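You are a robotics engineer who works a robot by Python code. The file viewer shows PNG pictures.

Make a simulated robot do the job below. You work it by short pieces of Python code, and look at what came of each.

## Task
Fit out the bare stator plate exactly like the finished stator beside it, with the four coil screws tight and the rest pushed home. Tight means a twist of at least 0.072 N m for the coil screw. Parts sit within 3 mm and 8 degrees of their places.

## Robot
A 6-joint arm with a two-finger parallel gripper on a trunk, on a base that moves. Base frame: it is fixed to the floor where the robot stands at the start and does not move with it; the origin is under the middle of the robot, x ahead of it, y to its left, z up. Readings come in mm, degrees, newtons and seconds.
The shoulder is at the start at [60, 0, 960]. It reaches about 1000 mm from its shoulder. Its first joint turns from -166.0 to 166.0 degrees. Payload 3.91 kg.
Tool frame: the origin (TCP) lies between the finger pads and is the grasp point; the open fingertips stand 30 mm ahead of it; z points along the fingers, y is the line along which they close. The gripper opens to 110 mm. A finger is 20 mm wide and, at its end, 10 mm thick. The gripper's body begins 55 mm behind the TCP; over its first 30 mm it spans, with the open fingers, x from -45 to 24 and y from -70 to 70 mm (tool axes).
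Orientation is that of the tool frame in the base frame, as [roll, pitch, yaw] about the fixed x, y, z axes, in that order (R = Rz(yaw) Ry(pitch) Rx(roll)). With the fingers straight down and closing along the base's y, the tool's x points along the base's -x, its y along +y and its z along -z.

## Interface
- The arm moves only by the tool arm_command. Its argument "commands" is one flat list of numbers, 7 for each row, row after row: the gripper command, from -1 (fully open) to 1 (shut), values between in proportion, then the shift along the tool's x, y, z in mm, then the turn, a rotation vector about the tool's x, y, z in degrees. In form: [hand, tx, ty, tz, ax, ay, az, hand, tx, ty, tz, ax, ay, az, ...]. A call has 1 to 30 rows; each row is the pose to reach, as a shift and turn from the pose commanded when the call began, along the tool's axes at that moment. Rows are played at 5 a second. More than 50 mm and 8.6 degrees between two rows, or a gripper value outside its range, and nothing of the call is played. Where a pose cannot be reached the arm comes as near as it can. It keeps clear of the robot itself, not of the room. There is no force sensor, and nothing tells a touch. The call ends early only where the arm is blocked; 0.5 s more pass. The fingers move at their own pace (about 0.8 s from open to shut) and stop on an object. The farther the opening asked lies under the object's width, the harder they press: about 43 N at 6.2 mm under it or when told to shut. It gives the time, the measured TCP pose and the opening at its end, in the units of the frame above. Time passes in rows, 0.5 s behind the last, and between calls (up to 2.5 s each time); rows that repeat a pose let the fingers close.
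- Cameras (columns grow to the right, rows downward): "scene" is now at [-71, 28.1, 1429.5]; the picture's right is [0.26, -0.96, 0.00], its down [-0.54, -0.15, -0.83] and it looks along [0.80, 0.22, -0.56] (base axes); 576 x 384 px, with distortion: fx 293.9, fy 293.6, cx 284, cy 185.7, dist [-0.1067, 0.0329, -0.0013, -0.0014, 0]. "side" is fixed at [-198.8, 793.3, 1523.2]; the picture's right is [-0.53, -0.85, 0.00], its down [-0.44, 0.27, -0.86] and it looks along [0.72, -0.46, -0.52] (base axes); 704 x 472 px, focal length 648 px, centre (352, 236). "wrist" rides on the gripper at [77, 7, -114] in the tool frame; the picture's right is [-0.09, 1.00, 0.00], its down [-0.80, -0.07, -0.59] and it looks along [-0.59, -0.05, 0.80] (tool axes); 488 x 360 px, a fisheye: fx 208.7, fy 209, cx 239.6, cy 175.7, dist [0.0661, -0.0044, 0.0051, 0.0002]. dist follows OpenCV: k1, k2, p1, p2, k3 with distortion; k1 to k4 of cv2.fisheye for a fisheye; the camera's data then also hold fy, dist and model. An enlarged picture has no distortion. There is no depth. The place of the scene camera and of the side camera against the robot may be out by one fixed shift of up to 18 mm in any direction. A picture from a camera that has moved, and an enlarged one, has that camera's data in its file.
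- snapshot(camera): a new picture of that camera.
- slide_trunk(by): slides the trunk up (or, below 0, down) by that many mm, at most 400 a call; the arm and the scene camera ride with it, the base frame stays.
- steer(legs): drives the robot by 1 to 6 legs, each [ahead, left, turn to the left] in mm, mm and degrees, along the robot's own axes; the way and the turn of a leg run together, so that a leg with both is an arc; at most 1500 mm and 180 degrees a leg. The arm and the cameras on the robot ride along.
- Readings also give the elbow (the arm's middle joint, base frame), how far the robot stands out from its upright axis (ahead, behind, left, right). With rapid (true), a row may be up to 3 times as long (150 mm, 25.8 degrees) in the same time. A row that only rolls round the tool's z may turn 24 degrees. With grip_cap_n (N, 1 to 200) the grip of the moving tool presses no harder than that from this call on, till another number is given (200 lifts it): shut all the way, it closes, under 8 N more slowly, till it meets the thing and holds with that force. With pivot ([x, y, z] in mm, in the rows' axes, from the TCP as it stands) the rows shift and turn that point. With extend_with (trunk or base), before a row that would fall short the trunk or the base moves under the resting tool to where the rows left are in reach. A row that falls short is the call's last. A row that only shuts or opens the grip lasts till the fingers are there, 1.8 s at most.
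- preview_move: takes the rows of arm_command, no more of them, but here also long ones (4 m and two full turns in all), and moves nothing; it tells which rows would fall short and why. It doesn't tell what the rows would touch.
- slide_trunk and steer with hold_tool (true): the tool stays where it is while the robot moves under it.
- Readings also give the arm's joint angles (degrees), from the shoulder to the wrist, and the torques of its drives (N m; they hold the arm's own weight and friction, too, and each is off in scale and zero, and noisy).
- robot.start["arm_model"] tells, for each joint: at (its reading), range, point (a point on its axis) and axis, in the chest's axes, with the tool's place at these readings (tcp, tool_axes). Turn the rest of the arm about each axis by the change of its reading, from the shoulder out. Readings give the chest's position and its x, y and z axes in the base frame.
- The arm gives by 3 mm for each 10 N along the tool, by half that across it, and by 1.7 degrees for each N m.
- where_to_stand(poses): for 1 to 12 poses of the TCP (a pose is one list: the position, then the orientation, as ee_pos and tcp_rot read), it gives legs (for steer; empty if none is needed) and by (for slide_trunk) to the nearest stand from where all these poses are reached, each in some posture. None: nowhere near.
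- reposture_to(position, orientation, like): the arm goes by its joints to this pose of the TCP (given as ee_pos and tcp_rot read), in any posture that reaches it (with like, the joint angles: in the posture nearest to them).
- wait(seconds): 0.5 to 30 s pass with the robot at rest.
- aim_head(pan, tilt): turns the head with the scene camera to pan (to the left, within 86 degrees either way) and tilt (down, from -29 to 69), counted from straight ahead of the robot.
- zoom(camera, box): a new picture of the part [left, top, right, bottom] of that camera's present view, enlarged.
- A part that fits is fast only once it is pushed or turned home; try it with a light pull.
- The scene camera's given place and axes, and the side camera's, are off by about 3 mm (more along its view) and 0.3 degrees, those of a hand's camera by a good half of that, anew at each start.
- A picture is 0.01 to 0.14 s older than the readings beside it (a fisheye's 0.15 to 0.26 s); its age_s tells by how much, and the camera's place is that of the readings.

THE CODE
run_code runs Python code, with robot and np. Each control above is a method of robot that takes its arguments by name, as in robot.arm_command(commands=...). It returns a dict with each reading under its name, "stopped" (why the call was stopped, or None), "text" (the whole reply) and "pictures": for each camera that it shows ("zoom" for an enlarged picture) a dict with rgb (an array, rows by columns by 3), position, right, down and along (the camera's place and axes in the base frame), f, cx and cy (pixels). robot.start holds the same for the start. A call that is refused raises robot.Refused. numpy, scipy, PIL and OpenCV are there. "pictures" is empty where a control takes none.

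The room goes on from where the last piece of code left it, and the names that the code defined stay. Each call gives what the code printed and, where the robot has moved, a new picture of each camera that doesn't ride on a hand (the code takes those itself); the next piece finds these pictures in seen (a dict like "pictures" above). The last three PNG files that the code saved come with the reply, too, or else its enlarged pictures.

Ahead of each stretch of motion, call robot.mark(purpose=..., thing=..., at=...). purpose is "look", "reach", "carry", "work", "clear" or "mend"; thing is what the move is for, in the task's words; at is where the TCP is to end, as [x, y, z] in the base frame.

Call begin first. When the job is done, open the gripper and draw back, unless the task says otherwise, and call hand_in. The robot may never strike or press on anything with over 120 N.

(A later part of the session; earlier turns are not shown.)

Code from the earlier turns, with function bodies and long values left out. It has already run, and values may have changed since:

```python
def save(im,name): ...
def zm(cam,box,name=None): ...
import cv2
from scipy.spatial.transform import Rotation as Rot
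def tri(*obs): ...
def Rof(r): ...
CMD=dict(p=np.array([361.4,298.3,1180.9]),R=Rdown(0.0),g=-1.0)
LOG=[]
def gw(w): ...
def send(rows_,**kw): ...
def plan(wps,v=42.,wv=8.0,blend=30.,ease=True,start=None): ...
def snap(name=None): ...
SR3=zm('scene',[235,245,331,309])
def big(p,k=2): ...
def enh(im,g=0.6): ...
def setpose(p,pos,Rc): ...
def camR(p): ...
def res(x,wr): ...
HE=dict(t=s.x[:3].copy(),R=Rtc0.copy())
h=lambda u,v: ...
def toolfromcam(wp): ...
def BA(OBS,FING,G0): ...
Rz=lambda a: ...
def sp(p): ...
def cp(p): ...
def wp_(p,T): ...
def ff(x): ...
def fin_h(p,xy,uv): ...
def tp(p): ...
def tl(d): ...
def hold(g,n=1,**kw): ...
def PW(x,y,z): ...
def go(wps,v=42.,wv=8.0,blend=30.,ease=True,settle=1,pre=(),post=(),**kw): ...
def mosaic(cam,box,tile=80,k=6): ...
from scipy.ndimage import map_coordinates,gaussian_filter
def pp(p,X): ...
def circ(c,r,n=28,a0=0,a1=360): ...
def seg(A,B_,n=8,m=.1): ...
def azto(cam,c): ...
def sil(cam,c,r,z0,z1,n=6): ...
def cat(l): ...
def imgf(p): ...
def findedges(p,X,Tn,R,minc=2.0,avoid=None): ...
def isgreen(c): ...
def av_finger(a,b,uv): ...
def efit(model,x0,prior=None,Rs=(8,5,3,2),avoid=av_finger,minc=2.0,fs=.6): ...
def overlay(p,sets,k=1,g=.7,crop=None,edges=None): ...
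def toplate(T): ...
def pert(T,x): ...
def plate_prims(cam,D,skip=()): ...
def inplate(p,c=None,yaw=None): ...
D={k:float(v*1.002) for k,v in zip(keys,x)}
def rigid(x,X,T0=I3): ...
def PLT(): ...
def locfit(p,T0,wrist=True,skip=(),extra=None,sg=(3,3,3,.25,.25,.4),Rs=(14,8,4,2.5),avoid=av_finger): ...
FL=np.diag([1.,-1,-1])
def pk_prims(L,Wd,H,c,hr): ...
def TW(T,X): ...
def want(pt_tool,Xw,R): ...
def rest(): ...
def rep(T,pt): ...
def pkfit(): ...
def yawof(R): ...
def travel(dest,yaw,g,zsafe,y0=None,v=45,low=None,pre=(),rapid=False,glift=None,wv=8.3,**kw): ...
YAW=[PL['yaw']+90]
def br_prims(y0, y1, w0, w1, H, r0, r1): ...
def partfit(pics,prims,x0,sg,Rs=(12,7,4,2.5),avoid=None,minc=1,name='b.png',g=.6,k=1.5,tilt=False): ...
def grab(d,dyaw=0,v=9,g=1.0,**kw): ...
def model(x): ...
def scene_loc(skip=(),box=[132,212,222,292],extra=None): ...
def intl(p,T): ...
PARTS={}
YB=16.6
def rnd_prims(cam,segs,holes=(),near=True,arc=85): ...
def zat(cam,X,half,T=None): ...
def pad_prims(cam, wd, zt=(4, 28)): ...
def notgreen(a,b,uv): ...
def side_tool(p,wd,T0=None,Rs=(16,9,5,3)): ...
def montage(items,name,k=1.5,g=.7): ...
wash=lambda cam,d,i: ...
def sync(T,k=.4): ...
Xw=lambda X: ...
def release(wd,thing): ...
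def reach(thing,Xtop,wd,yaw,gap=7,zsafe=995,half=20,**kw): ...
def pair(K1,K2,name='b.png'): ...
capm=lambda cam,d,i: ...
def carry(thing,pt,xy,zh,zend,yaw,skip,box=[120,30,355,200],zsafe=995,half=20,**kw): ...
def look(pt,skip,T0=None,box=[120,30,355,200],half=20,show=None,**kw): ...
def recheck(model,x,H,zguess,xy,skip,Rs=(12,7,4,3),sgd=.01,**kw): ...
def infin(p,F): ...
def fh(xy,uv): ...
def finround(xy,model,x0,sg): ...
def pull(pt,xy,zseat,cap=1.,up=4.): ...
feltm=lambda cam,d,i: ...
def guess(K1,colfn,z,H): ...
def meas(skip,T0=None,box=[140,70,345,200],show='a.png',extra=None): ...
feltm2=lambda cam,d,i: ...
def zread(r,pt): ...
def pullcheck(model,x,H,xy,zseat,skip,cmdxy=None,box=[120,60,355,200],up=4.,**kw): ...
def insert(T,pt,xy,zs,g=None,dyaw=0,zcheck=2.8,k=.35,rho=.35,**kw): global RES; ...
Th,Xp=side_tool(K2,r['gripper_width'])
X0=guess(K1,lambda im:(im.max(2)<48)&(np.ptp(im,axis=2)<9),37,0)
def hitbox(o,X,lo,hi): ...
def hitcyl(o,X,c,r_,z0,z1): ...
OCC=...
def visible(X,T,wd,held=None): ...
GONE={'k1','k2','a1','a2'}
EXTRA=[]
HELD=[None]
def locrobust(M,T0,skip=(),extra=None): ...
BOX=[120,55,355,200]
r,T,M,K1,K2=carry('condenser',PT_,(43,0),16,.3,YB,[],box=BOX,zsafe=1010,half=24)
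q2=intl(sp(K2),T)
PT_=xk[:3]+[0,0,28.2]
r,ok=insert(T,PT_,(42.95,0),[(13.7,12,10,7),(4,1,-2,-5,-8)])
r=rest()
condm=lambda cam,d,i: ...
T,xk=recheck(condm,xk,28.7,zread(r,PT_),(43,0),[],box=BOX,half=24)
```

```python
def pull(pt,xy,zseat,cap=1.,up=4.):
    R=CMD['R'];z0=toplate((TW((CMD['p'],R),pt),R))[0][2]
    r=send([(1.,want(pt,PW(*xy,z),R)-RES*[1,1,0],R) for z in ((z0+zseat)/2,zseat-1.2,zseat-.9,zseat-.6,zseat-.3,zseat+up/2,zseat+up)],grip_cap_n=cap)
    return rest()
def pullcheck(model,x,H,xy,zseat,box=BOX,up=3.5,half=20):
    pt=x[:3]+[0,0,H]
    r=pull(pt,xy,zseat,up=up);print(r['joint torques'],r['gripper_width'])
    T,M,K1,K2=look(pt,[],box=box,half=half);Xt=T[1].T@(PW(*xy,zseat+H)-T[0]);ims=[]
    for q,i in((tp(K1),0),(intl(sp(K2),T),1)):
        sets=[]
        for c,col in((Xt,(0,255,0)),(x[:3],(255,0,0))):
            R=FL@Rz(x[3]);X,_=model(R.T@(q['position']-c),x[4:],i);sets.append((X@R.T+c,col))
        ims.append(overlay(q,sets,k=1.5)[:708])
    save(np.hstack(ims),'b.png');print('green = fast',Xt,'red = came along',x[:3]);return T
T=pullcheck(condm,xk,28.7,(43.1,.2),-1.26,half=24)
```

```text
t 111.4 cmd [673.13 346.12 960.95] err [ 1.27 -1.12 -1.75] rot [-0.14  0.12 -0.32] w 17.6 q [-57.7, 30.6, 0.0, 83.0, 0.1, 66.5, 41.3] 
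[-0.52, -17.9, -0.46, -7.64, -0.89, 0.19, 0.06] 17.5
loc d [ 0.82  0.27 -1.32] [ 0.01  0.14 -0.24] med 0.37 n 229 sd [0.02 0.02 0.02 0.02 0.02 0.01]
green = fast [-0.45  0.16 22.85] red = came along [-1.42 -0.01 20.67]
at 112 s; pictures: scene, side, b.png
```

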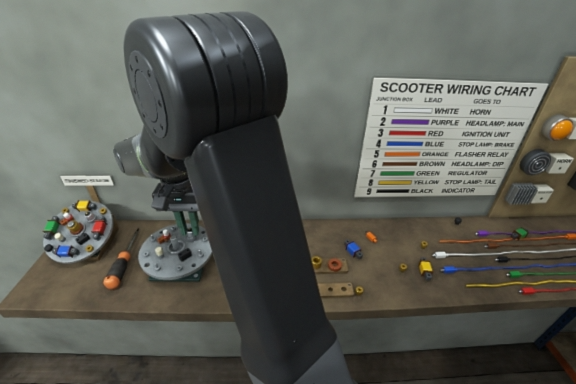

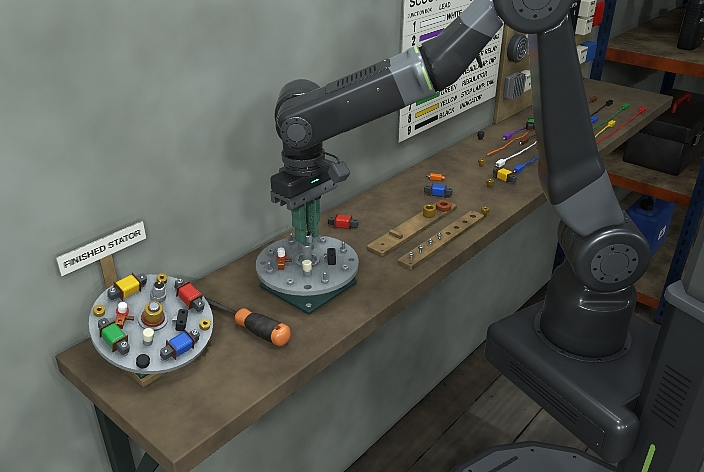

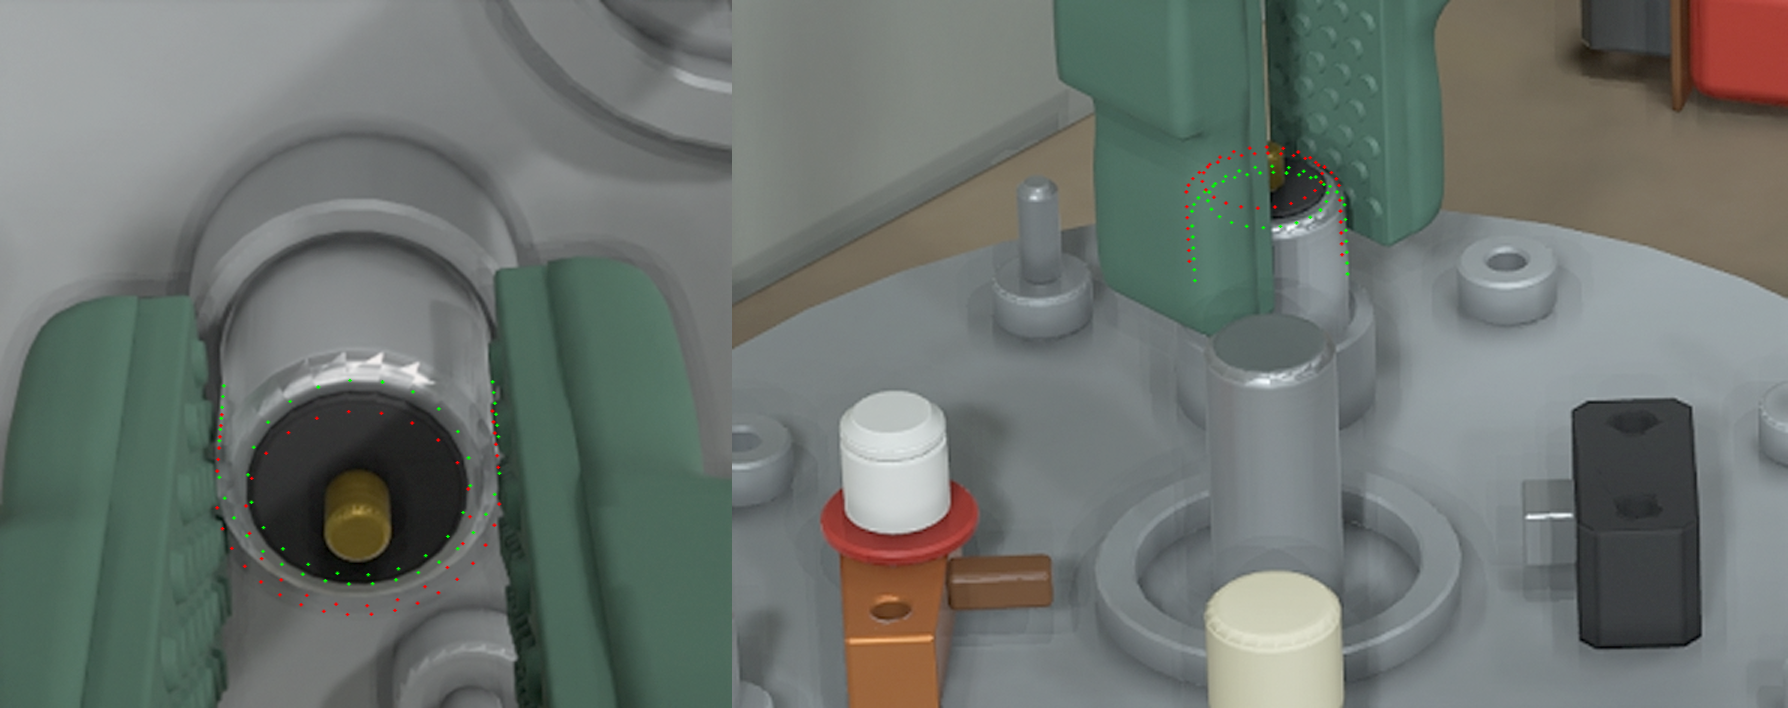

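```python
OCC.append(('c',(43,0),9.5,10,35));HELD[0]=None
release(26,'condenser')
YS=26.8
r,K1,K2=reach('brown seal ring',PARTS['seal'],41,YS,zsafe=1000,half=24)
Th,Xp=side_tool(K2,r['gripper_width']);q2=intl(sp(K2),Th)
sealm=lambda cam,d,i:rnd_prims(cam,[(d[0],-.5,-d[1]+.4,'fsb')],[(d[2],-.2)])
X0=guess(K1,lambda im:(im[...,0]>im[...,1]*1.7)&(im[...,0]>50),37,9);print(X0)
xs=partfit([tp(K1),q2],sealm,[*X0,0,16.1,9.6,8],[2,2,2,.01,1,1,1],avoid=av_finger,Rs=(14,9,5,3))
def platepic():
    q=inplate(sp(mosaic('side',[250,215,366,303],tile=78,k=6)));imgf(q);return q
def ourround(q,xy,model,x0,sg):
    def m(x):
        X,Tn=model(q['position']-[xy[0],xy[1],x[0]],x[1:],1);return [(q,X+[xy[0],xy[1],x[0]],Tn)]
    x0=np.array(x0,float);x,inf=efit(m,x0,lambda x:(x-x0)/np.array(sg)*.3,Rs=(5,3,2),avoid=None);return x,round(inf['med'],2)
qo=platepic();print(ourround(qo,(43,0),condm,[28.4,8.97,27.4,6.96],[2,.05,.05,.05]));save(enh(big(qo)),'a.png')
```

```text
t 112.4 cmd [673.13 346.12 960.95] err [ 1.67 -1.02 -0.65] rot [-0.21 -0.01 -0.32] w 25.6 q [-57.8, 30.4, 0.0, 83.1, 0.0, 66.6, 41.4] 
t 115.2 cmd [718.76   2.77 913.9 ] err [-1.06 -3.97  1.3 ] rot [-0.31  0.18 -0.4 ] w 40.5 q [-15.6, 20.1, 0.0, 107.8, -0.4, 52.3, -10.6] 
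side tool d [ 0.67 -1.38  1.81] med 0.31 17
[ 0.72  0.37 37.  ]
part [-0.53  0.13 37.84  0.   16.06  9.76  7.82] med 0.43 sd [0.01 0.01 0.03 0.01 0.01 0.04 0.01]
(array([28.64,  9.  , 27.4 ,  7.  ]), np.float64(0.41))
at 116 s; pictures: scene, side, b.png, a.png
```

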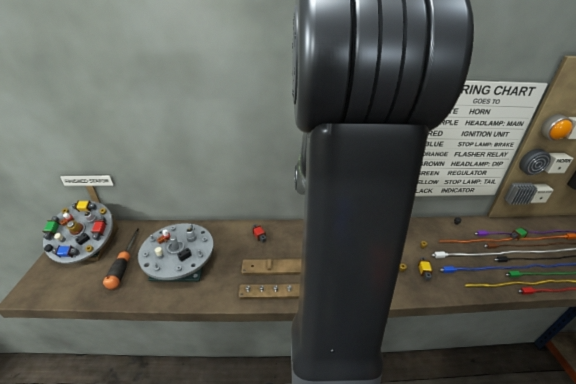

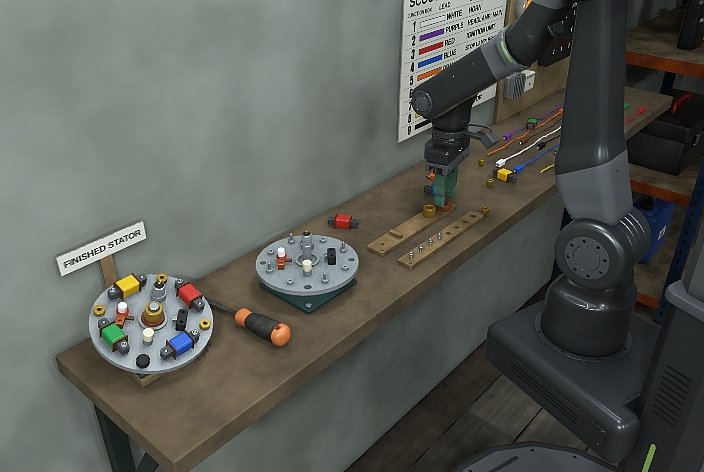

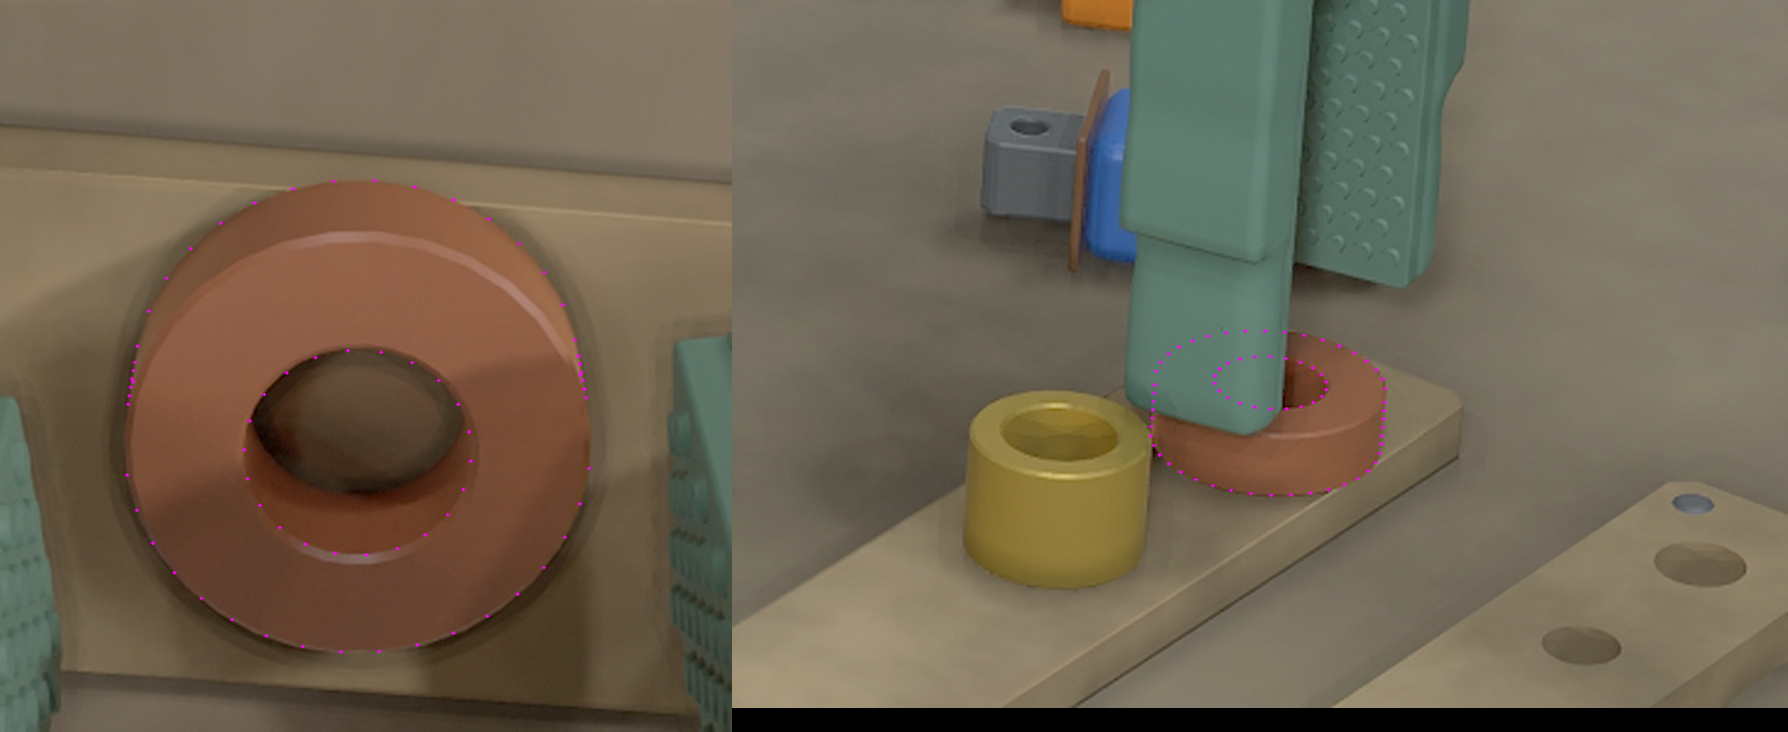

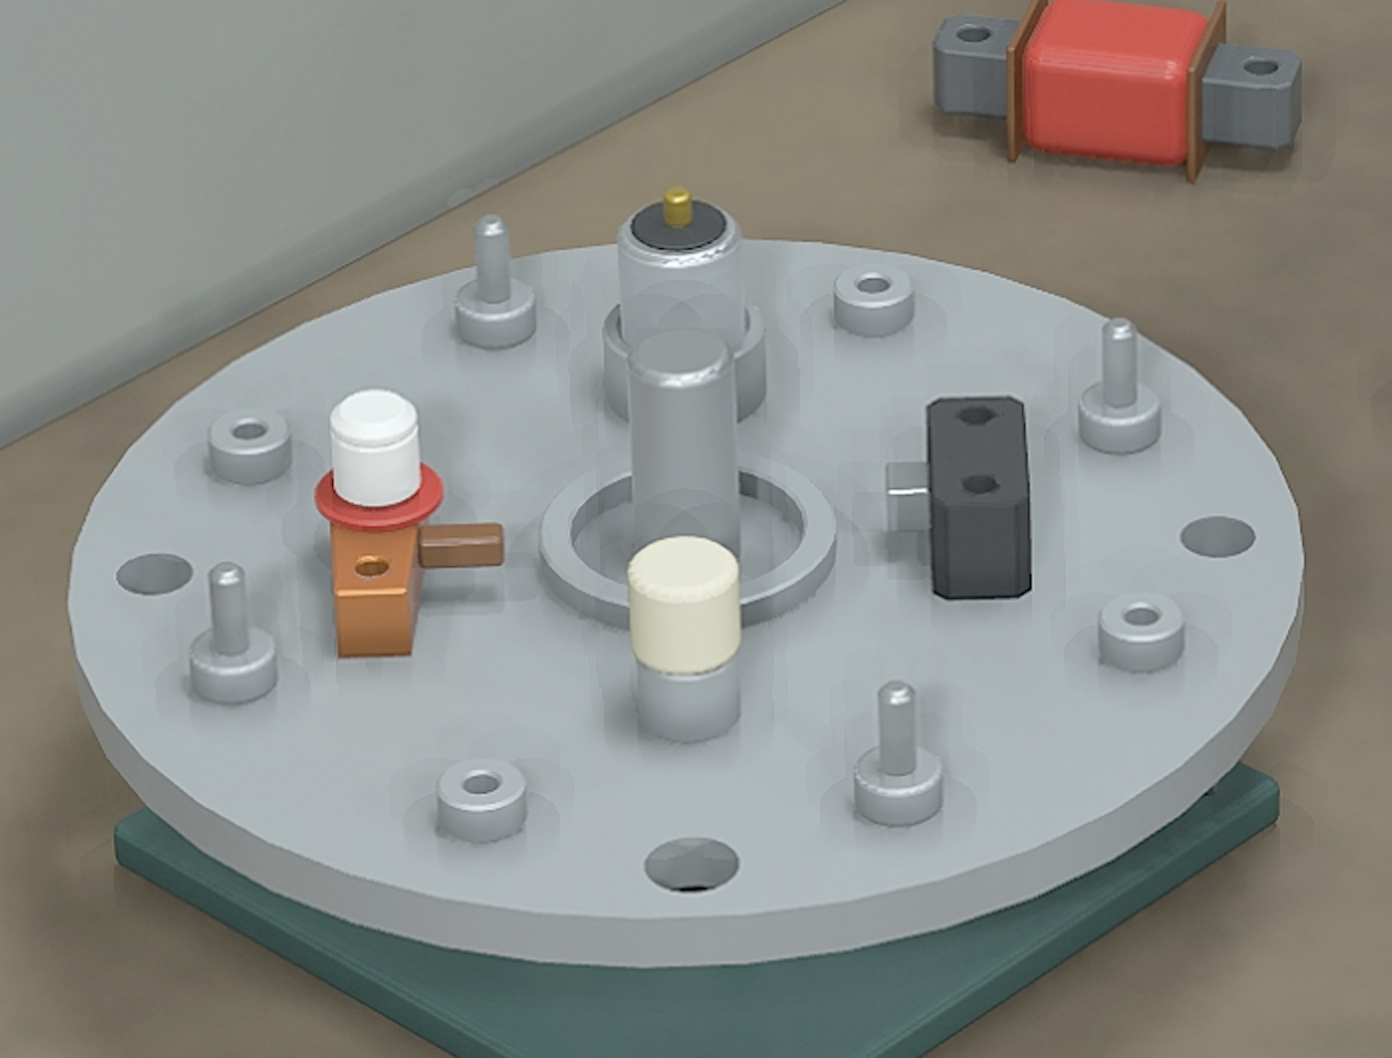

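```python
K4=zm('wrist',[262,120,332,190],'a.png')
Xs,e=tri((q2,(1058-732)/1.5,435/1.5),(intl(cp(SR3),Th),*h(966,172)));print(Xs,e)
print(Th[1].T@(PARTS['sleeve']-Th[0]))
for dy in (0,10,18):
    v=Rz(dy)@ (Xs-[-.53,.13,0]);print(dy,v,np.hypot(max(abs(v[0])-10,0),v[1]-(18+.8+10))-12.5)
```

```text
[-14.26  40.64  31.82] [0.43, 0.43]
[-14.16  42.9   31.81]
0 [-13.73  40.51  31.82] -0.21269450209925367
10 [-20.55  37.51  31.82] 1.1830506597809212
18 [-25.57  34.28  31.82] 4.01107448227463
at 116 s; pictures: a.png
```

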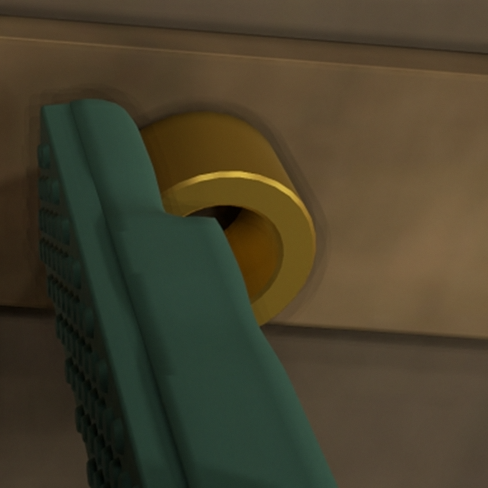

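```python
p0=tl([-.53,.13,0]);Rn=Rz(22)@CMD['R'];YAW[0]+=22;tg=p0-[0,0,11.9]
rows_=[(gw(37),p0+[0,0,.5],Rz(7.5)@CMD['R']),(gw(37),p0,Rz(15)@CMD['R']),(gw(37),p0-[0,0,2],Rn),(gw(37),p0-[0,0,7],Rn),(gw(37),p0-[0,0,10.5],Rn),(gw(37),tg,Rn),(1.,tg,Rn)]
r=send(rows_)
assert not r['stopped'] and 30<r['gripper_width']<33
PT_=np.array([0,0,36.]);HELD[0]=((-17,-17,25),(17,17,37))
r,T,M,K1,K2=carry('brown seal ring',PT_,(0,0),38,0,YS,[],box=BOX,zsafe=1010,half=24)
q2=intl(sp(K2),T)
xs=partfit([tp(K1),q2],sealm,[0,0,26,0,16.06,9.76,7.82],[2,2,2,.01,.03,.05,.05],avoid=av_finger,Rs=(14,8,4,3))
PT_=xs[:3]+[0,0,9.8];rep(T,PT_);
```

```text
t 117.7 cmd [719.17   3.12 902.  ] err [-0.87 -2.12  0.9 ] rot [-0.01  0.14 -0.  ] w 31.1 q [-15.5, 21.5, 0.0, 108.5, 0.0, 50.1, -33.4] 
t 121.1 cmd [636.18 366.86 983.34] err [-0.58  0.54  1.16] rot [-0.05  0.09 -0.1 ] w 31.1 q [-62.9, 28.1, 0.0, 82.3, 0.0, 69.6, 36.2] 
loc d [-0.27  0.41  0.91] [ 0.03  0.1  -0.07] med 0.22 n 318 sd [0.02 0.03 0.01 0.02 0.02 0.01]
part [ 0.19 -0.03 25.14 -0.   16.05  9.71  7.89] med 0.34 sd [0.02 0.01 0.03 0.01 0.01 0.03 0.01]
part at [-0.58  0.05 39.97] rpy [ 179.93   -0.08 -125.06]
at 122 s; pictures: scene, side, b.png
```

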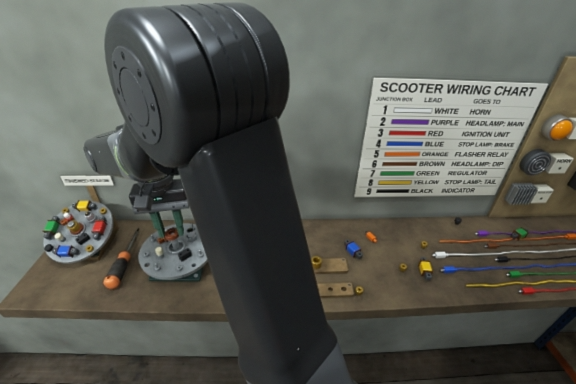

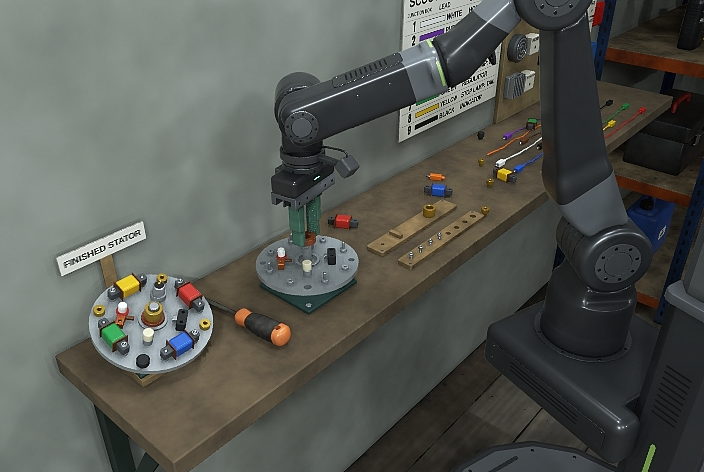

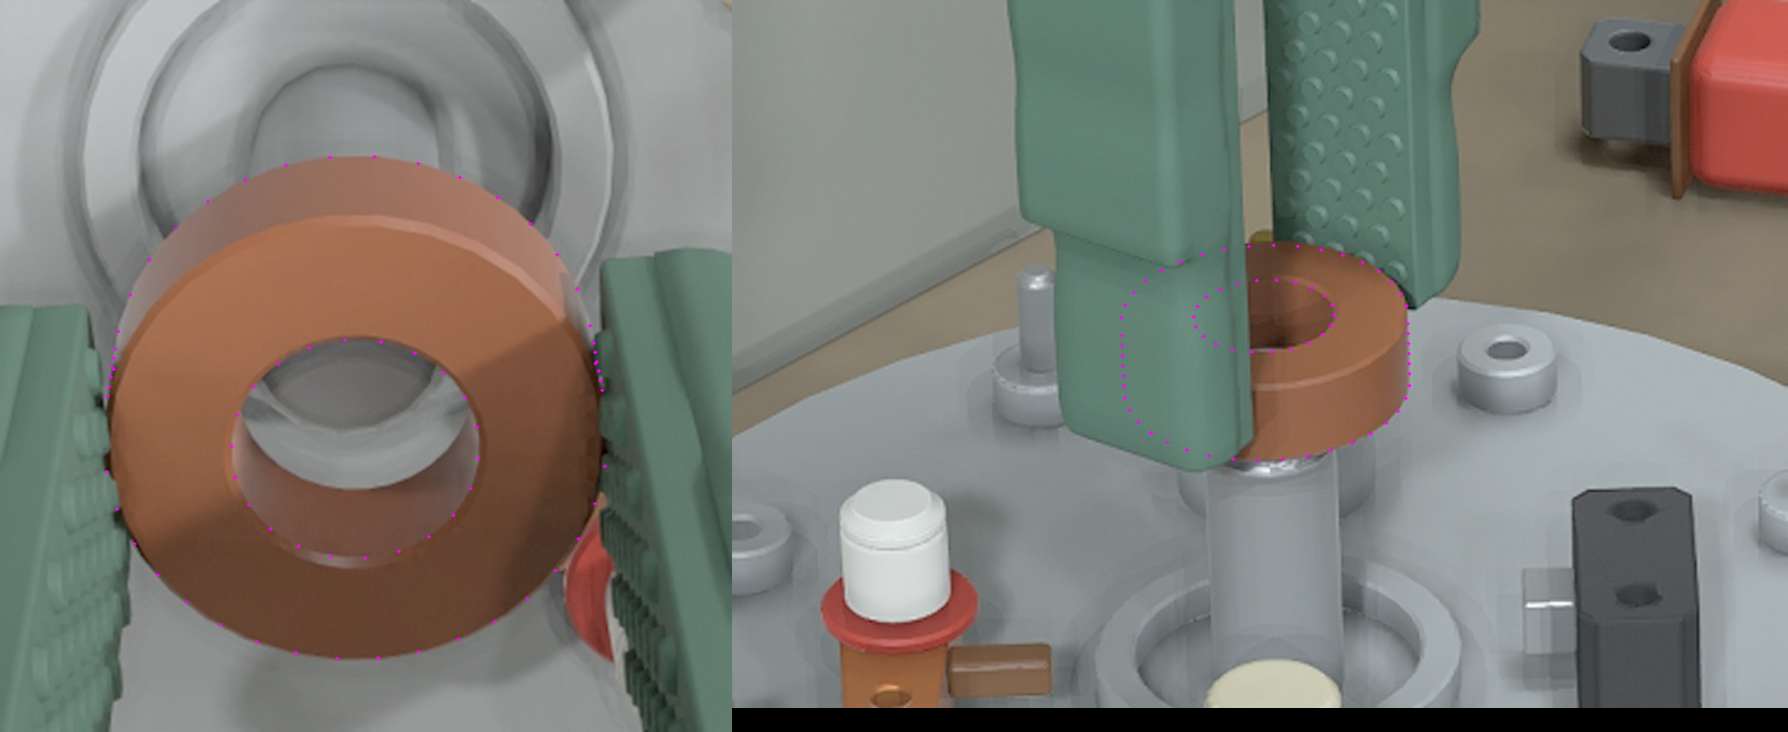

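```python
robot.mark(purpose='work',thing='brown seal ring',at=list(want(PT_,PW(0,0,0),CMD['R'])))
r,ok=insert(T,PT_,(0,0),[(37.5,35,32.5,29),(22,14,8,4,1,-2,-5,-8)]);r=rest();print(r['joint torques'],ok)
sealm2=lambda cam,d,i:rnd_prims(cam,[(d[0],-.5,-4,'fs')],[])
GONE.add('ring')
T,xs=recheck(sealm2,xs,9.8,zread(r,PT_),(0,0),[],box=BOX,half=24)
```

```text
offset [-0.27  0.41  0.91] res [-0.11  0.11  0.21]
t 123.3 cmd [636.46 366.86 973.07] err [ 0.24 -0.06  0.93] rot [-0.01  0.2  -0.09] w 31.1 q [-62.7, 28.8, 0.0, 83.2, 0.1, 68.0, 35.9] 
t 125.1 cmd [636.46 366.86 936.07] err [-0.46 -1.16  9.53] rot [ 0.08  0.02 -0.09] w 31.1 q [-62.7, 31.0, 0.0, 85.3, 0.0, 63.7, 35.9] 
[0.92, -6.58, -0.23, 0.15, -0.07, 0.02, 0.08] True
loc d [ 0.28 -0.42 -0.8 ] [ 0.12  0.07 -0.06] med 0.25 n 265 sd [0.01 0.01 0.01 0.01 0.01 0.01]
part [-0.12 -0.01 25.96 -0.   16.06  9.71  7.89] med 0.62 sd [0.03 0.01 0.06 0.01 0.01 0.01 0.01]
part at [ 0.54  0.06 -0.3 ] rpy [ 179.85   -0.03 -125.06]
at 126 s; pictures: scene, side, b.png
```

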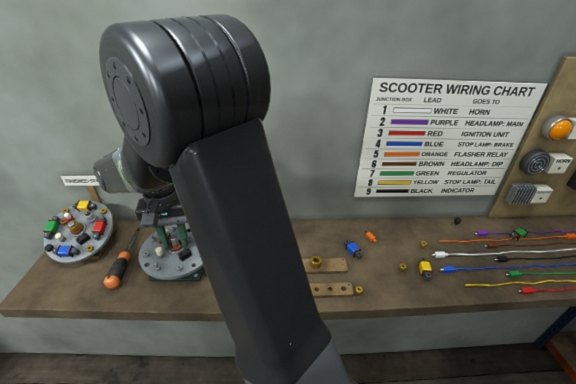

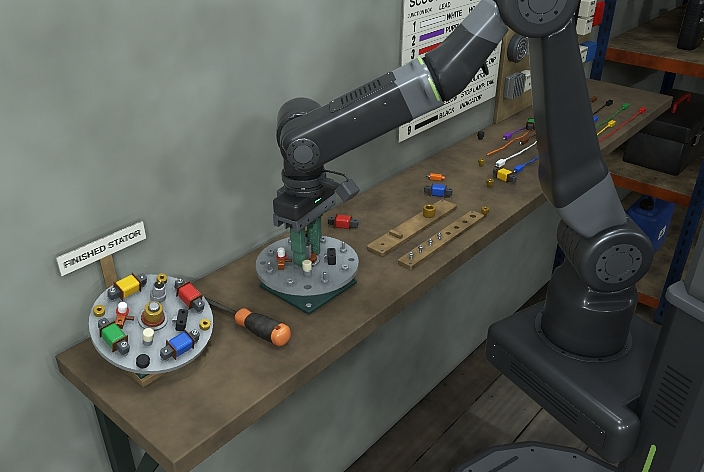

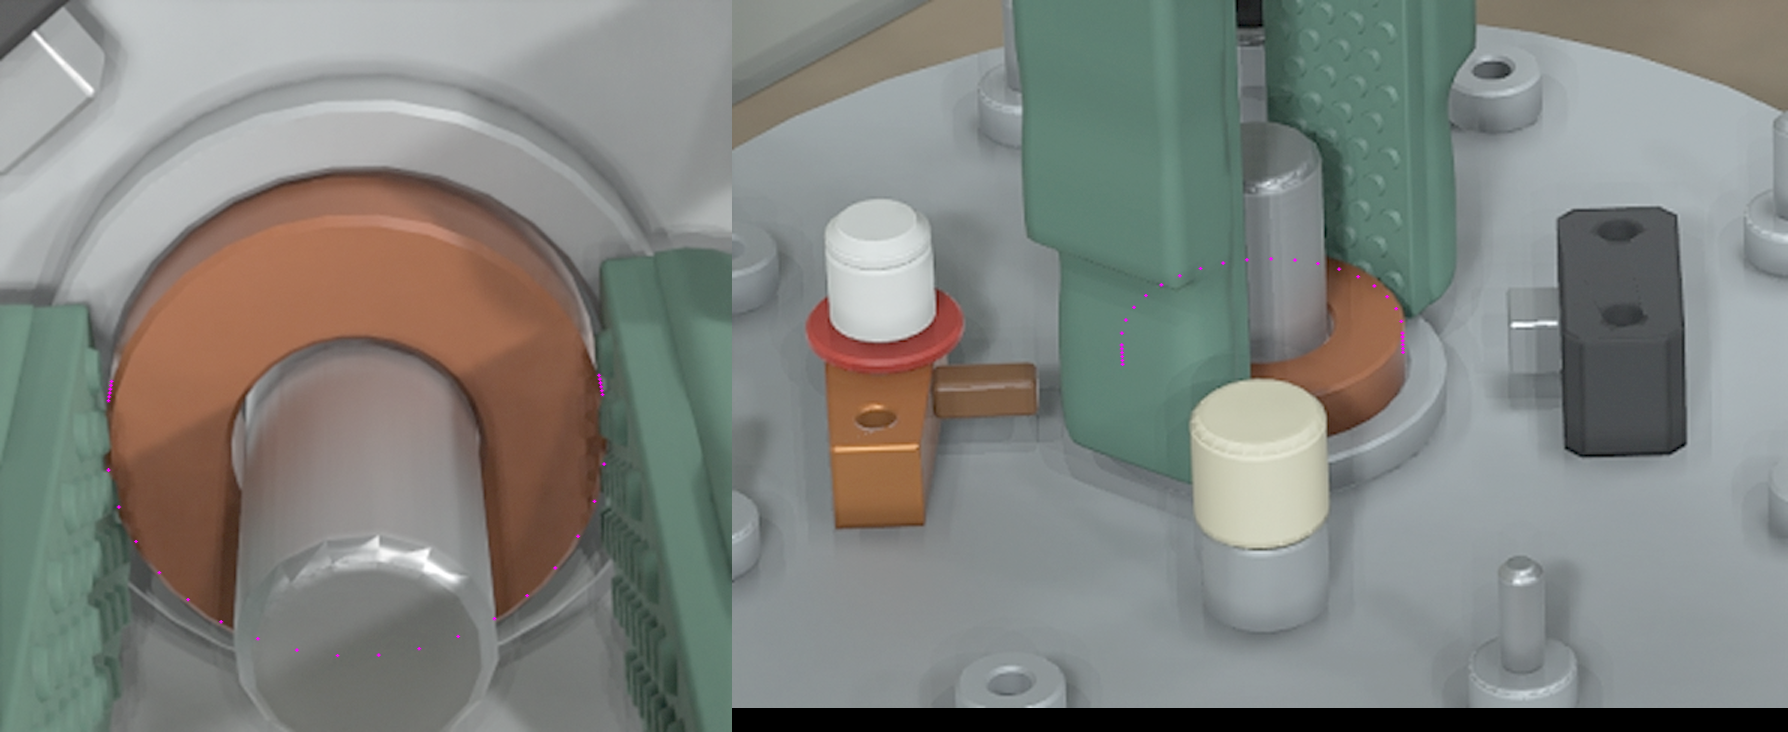

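```python
xs[:3]=[.19,-.03,25.14];zs_=rep(T,xs[:3]+[0,0,9.8])[2]
sealm3=lambda cam,d,i:rnd_prims(cam,[(d[0],-.5,-4,'fn')],[])
T=pullcheck(sealm3,xs,9.8,(.1,0),zs_,half=24,up=3.2)
```

```text
part at [ 0.37 -0.2   0.52] rpy [ 179.85   -0.03 -125.06]
t 127.1 cmd [636.55 366.82 948.  ] err [-0.45 -0.92 -2.4 ] rot [-0.01 -0.02  0.01] w 31.8 q [-62.7, 30.7, 0.0, 85.4, 0.1, 63.7, 35.8] 
[1.84, -17.65, -0.24, -6.66, -1.64, 0.65, 0.04] 31.7
loc d [ 0.19 -0.08 -3.15] [0.14 0.23 0.06] med 0.23 n 255 sd [0.01 0.01 0.01 0.01 0.01 0.01]
green = fast [ 0.32  0.18 25.19] red = came along [ 0.19 -0.03 25.14]
at 128 s; pictures: scene, side, b.png
```

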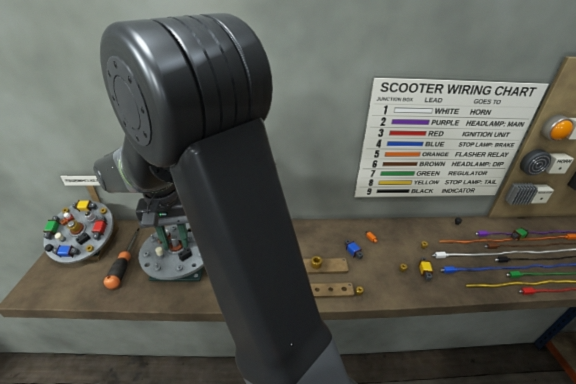

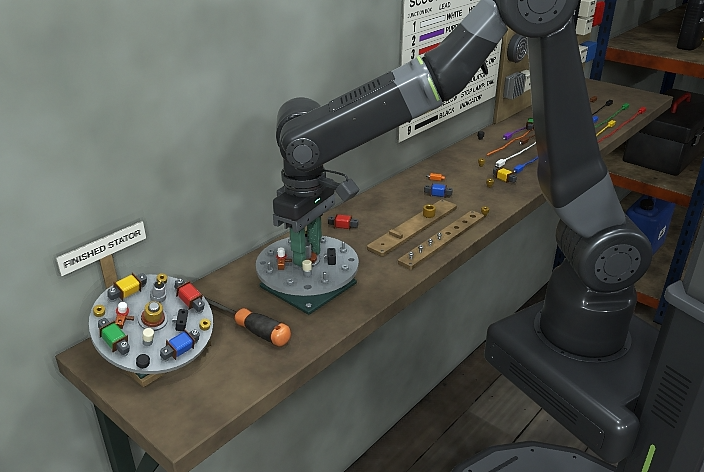

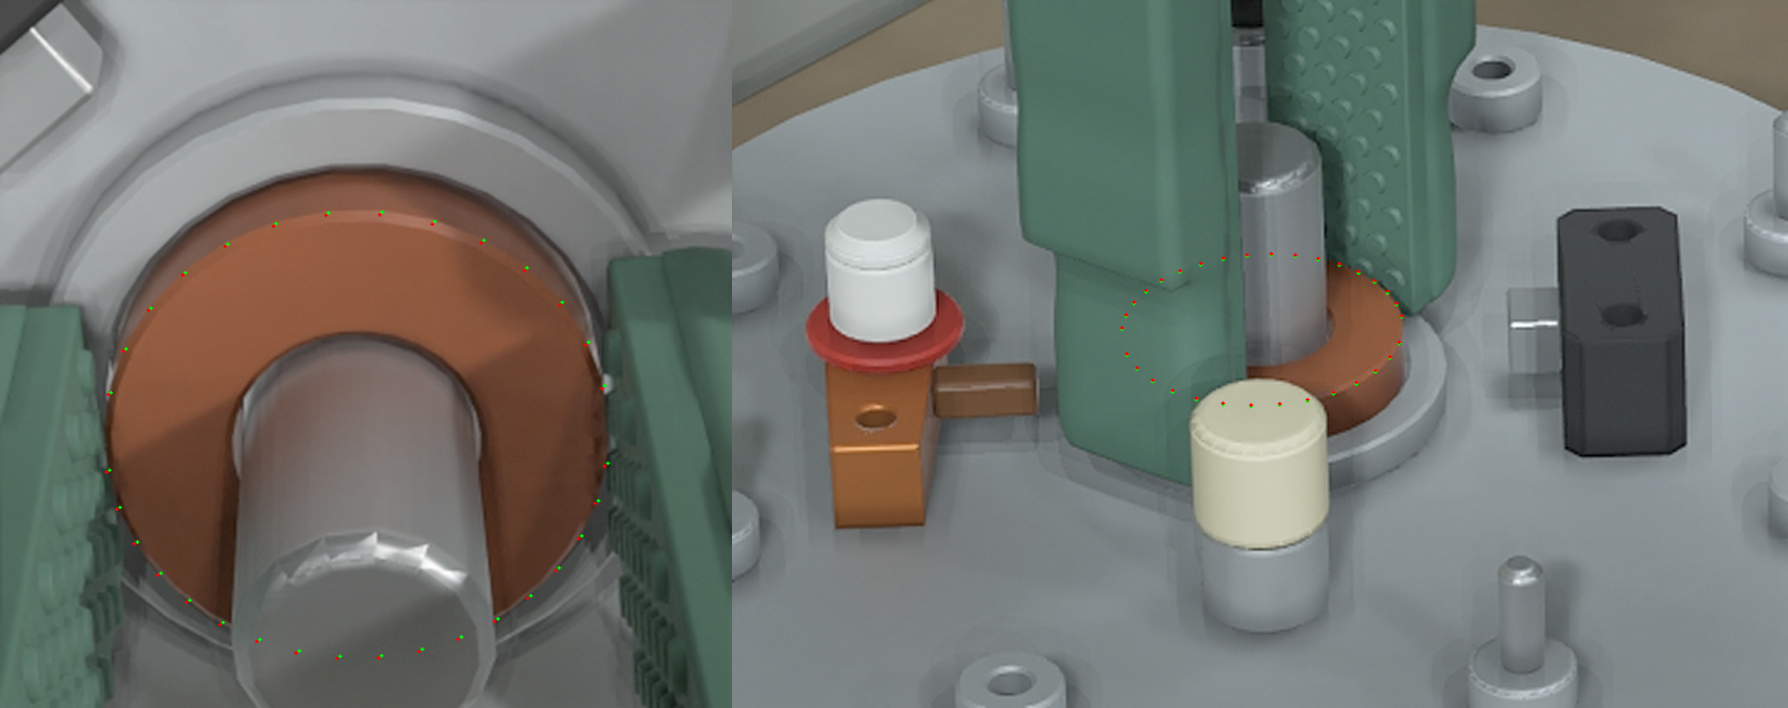

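```python
OCC.append(('c',(0,0),16.3,4,10.3));HELD[0]=None
release(37,'brown seal ring')
PARTS['sleeve']=TW(Th,Xs)+[-.5,1.3,-1.3];print(PARTS['sleeve'])
r,K1,K2=reach('brass sleeve',PARTS['sleeve'],33,YS,zsafe=1000,half=24)
Th,Xp=side_tool(K2,r['gripper_width']);q2=intl(sp(K2),Th)
X0=guess(K1,lambda im:(im[...,0]>im[...,2]*2.8)&(im[...,0]>40),37,17);print(X0)
xv=partfit([tp(K1),q2],sealm,[*X0,0,12.5,17,8],[2,2,2,.01,1,1,1],avoid=av_finger,Rs=(14,9,5,3))
qo=platepic();mm=lambda cam,d,i:rnd_prims(cam,[(d[0],0,-3,'n')]);print('seal',ourround(qo,(0,0),mm,[9.6,16.1],[2,.05]))
```

```text
t 128.6 cmd [636.55 366.82 948.  ] err [ 1.55 -3.12 -1.  ] rot [0.04 0.11 0.01] w 36.9 q [-62.5, 30.7, 0.0, 85.2, 0.2, 64.1, 35.6] 
[713.33  45.39 882.6 ]
t 132.1 cmd [713.33  45.39 919.6 ] err [-1.43 -0.59 -0.5 ] rot [-0.   -0.22 -0.5 ] w 33.2 q [-22.4, 19.6, 0.0, 107.5, -0.1, 52.6, -4.1] 
side tool d [-0.16 -0.03 -0.77] med 0.29 15
[-0.32  1.   37.  ]
part [ 1.25  0.97 33.13  0.   12.48 17.65  7.82] med 0.4 sd [0.01 0.01 0.03 0.01 0.01 0.04 0.01]
seal (array([ 9.63, 16.12]), np.float64(0.09))
at 133 s; pictures: scene, side, b.png
```

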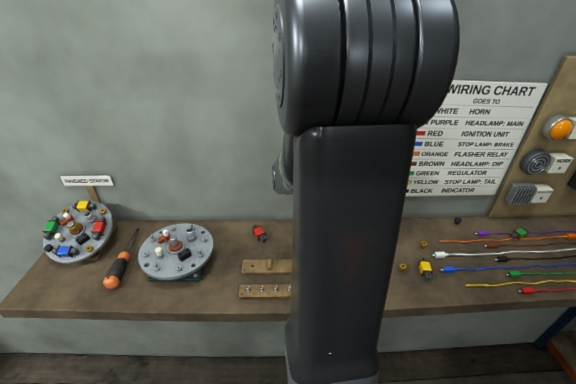

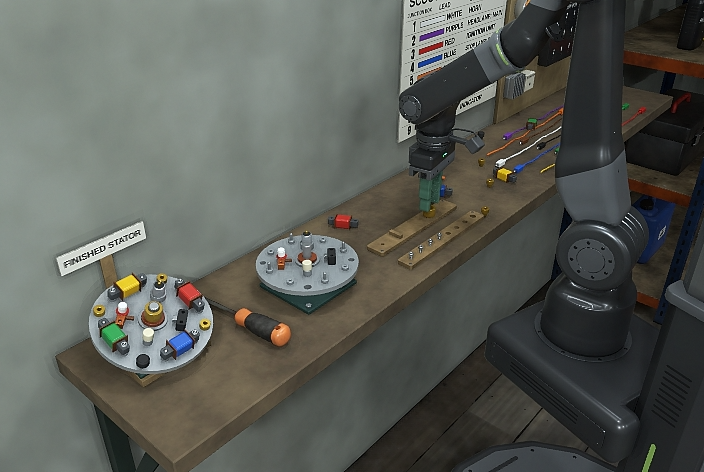

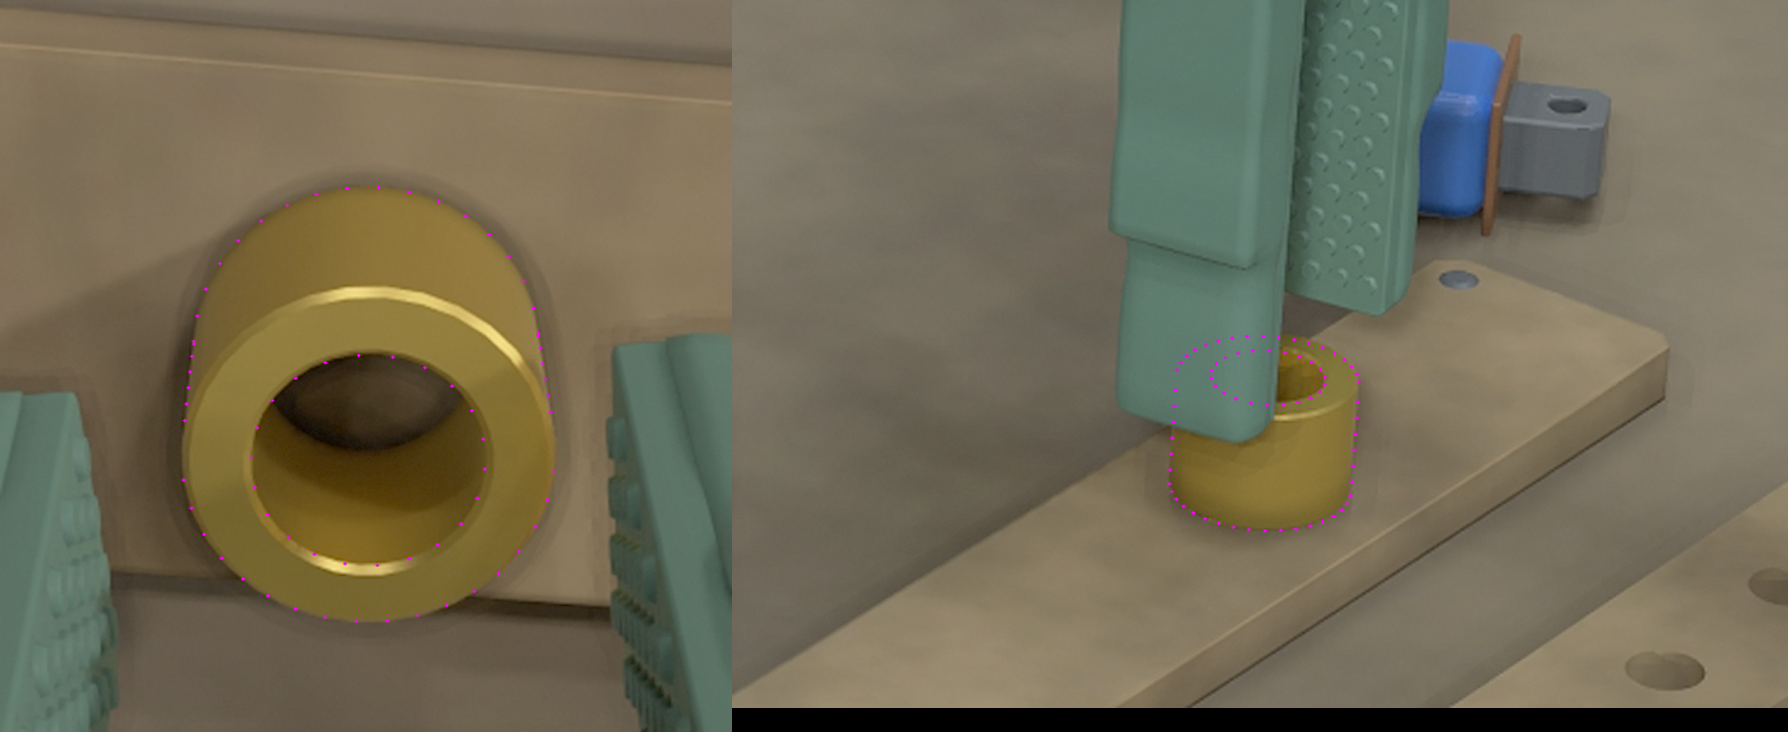

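```python
r=grab([1.25,.97,12.])
assert not r['stopped'] and 23<r['gripper_width']<26
PT_=np.array([0,0,39.]);HELD[0]=((-13.5,-13.5,20),(13.5,13.5,40))
r,T,M,K1,K2=carry('brass sleeve',PT_,(0,0),38,10,YS,[],box=BOX,zsafe=1010,half=24)
q2=intl(sp(K2),T)
xv=partfit([tp(K1),q2],sealm,[0,0,21.1,0,12.48,17.65,7.82],[2,2,2,.01,.03,.05,.05],avoid=av_finger,Rs=(14,8,4,3))
PT_=xv[:3]+[0,0,17.8];rep(T,PT_);
```

```text
t 134.4 cmd [711.78  45.69 907.6 ] err [ 0.82 -2.59 -0.8 ] rot [-0.   -0.22 -0.5 ] w 23.1 q [-22.3, 20.8, 0.0, 108.4, -0.1, 50.6, -4.1] 
t 137.4 cmd [636.18 366.86 986.34] err [ 1.32 -0.76 -0.14] rot [-0.04 -0.13 -0.5 ] w 23.1 q [-62.8, 28.0, 0.0, 82.1, -0.1, 69.7, 36.4] 
loc d [ 1.42  0.06 -0.31] [ 0.13 -0.08 -0.36] med 0.18 n 293 sd [0.02 0.03 0.01 0.02 0.02 0.01]
part [ 0.41 -0.02 21.89 -0.   12.47 17.6   7.88] med 0.4 sd [0.01 0.01 0.03 0.01 0.01 0.03 0.01]
part at [ 1.01  0.48 37.  ] rpy [ 179.92    0.13 -125.36]
at 138 s; pictures: scene, side, b.png
```

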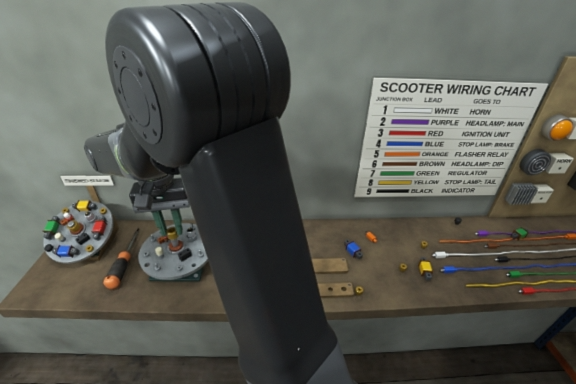

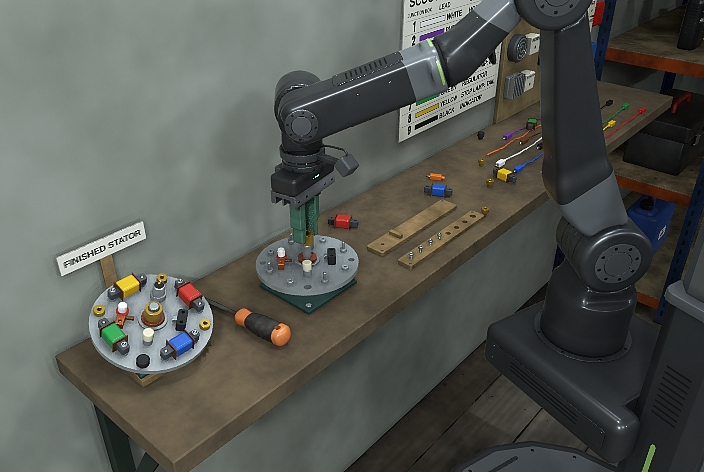

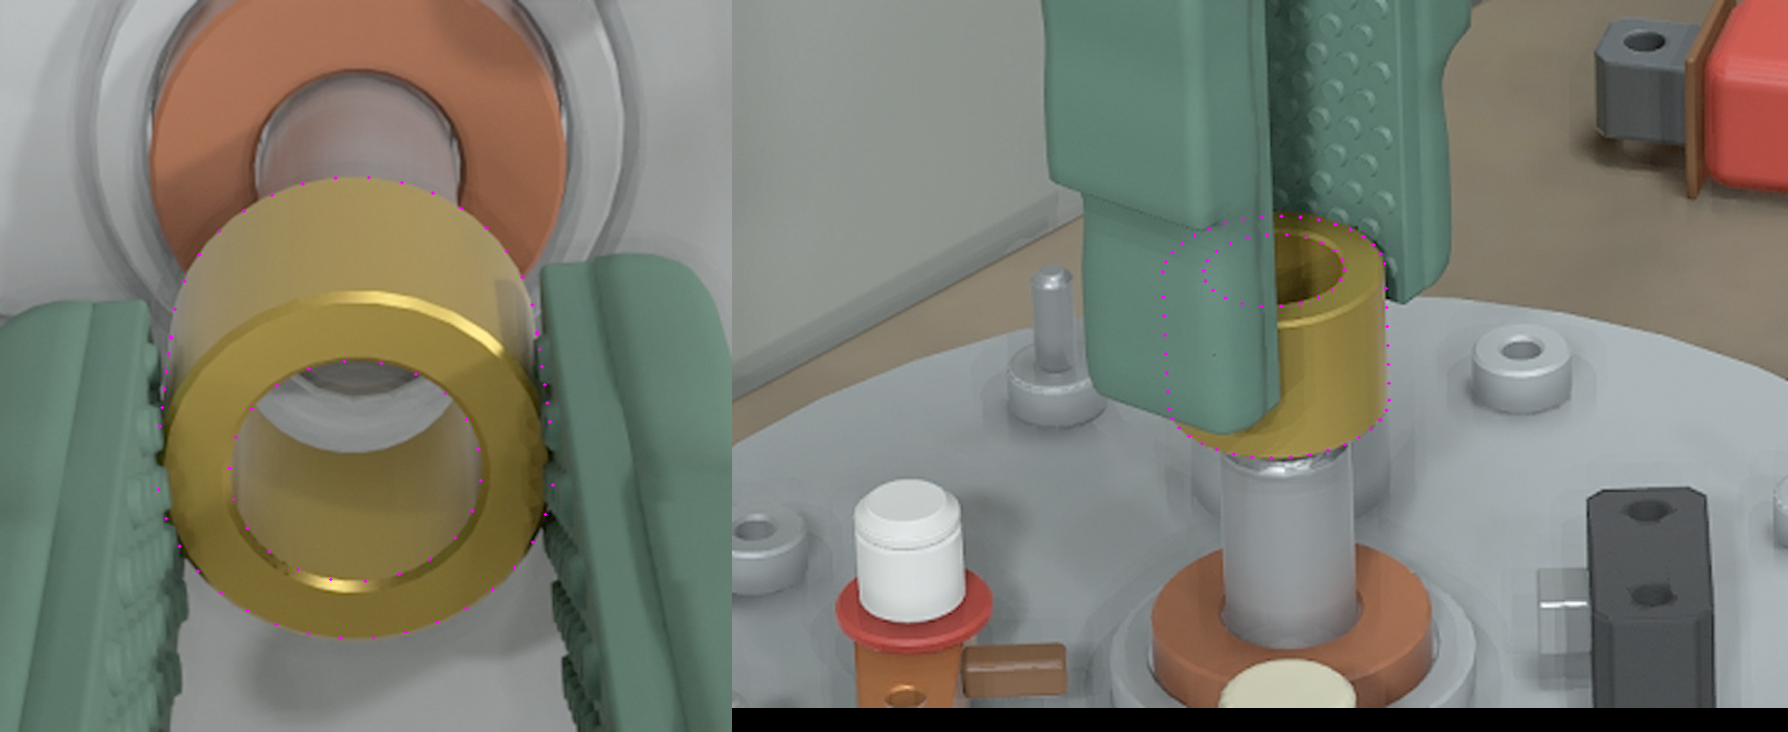

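```python
robot.mark(purpose='work',thing='brass sleeve',at=list(want(PT_,PW(0,0,10),CMD['R'])))
r,ok=insert(T,PT_,(0,0),[(36,34.5,32.5,29),(23,17,12,9,6,3,1.5)]);r=rest();print(r['joint torques'],ok)
slm=lambda cam,d,i:rnd_prims(cam,[(d[0],-.5,-d[1]+.4,'fnsb')],[])
T,xv=recheck(slm,xv,17.8,zread(r,PT_),(0,0),[],box=BOX,half=24,Rs=(7,4,3))
print('finished',finround((0,0),slm,[27.6,12.48,17.6,7.88],[2,.05,.05,.05]))
```

```text
offset [ 1.42  0.06 -0.31] res [ 0.37  0.09 -0.07]
t 139.6 cmd [636.16 366.97 978.1 ] err [ 0.34 -0.47 -0.4 ] rot [-0.03 -0.21 -0.43] w 23.1 q [-62.9, 28.4, 0.0, 83.1, -0.1, 68.3, 36.4] 
t 141.2 cmd [636.16 366.97 950.6 ] err [ 0.14 -1.17  8.7 ] rot [ 0.2  -0.43 -0.23] w 23.1 q [-62.9, 29.8, 0.0, 84.5, -0.3, 65.3, 36.4] 
[-0.96, -7.61, -0.39, -0.8, 0.56, 0.04, 0.15] True
loc d [ 0.02 -0.61 -0.35] [ 0.3  -0.32 -0.16] med 0.22 n 267 sd [0.01 0.02 0.01 0.01 0.01 0.01]
part [ 0.49 -0.01 21.58 -0.   12.45 17.61  7.88] med 0.77 sd [0.02 0.01 0.03 0.01 0.01 0.01 0.01]
part at [ 0.34 -0.29 10.13] rpy [ 179.86    0.44 -125.22]
finished (array([28.15, 12.49, 17.68,  7.88]), np.float64(0.12))
at 142 s; pictures: scene, side, b.png
```

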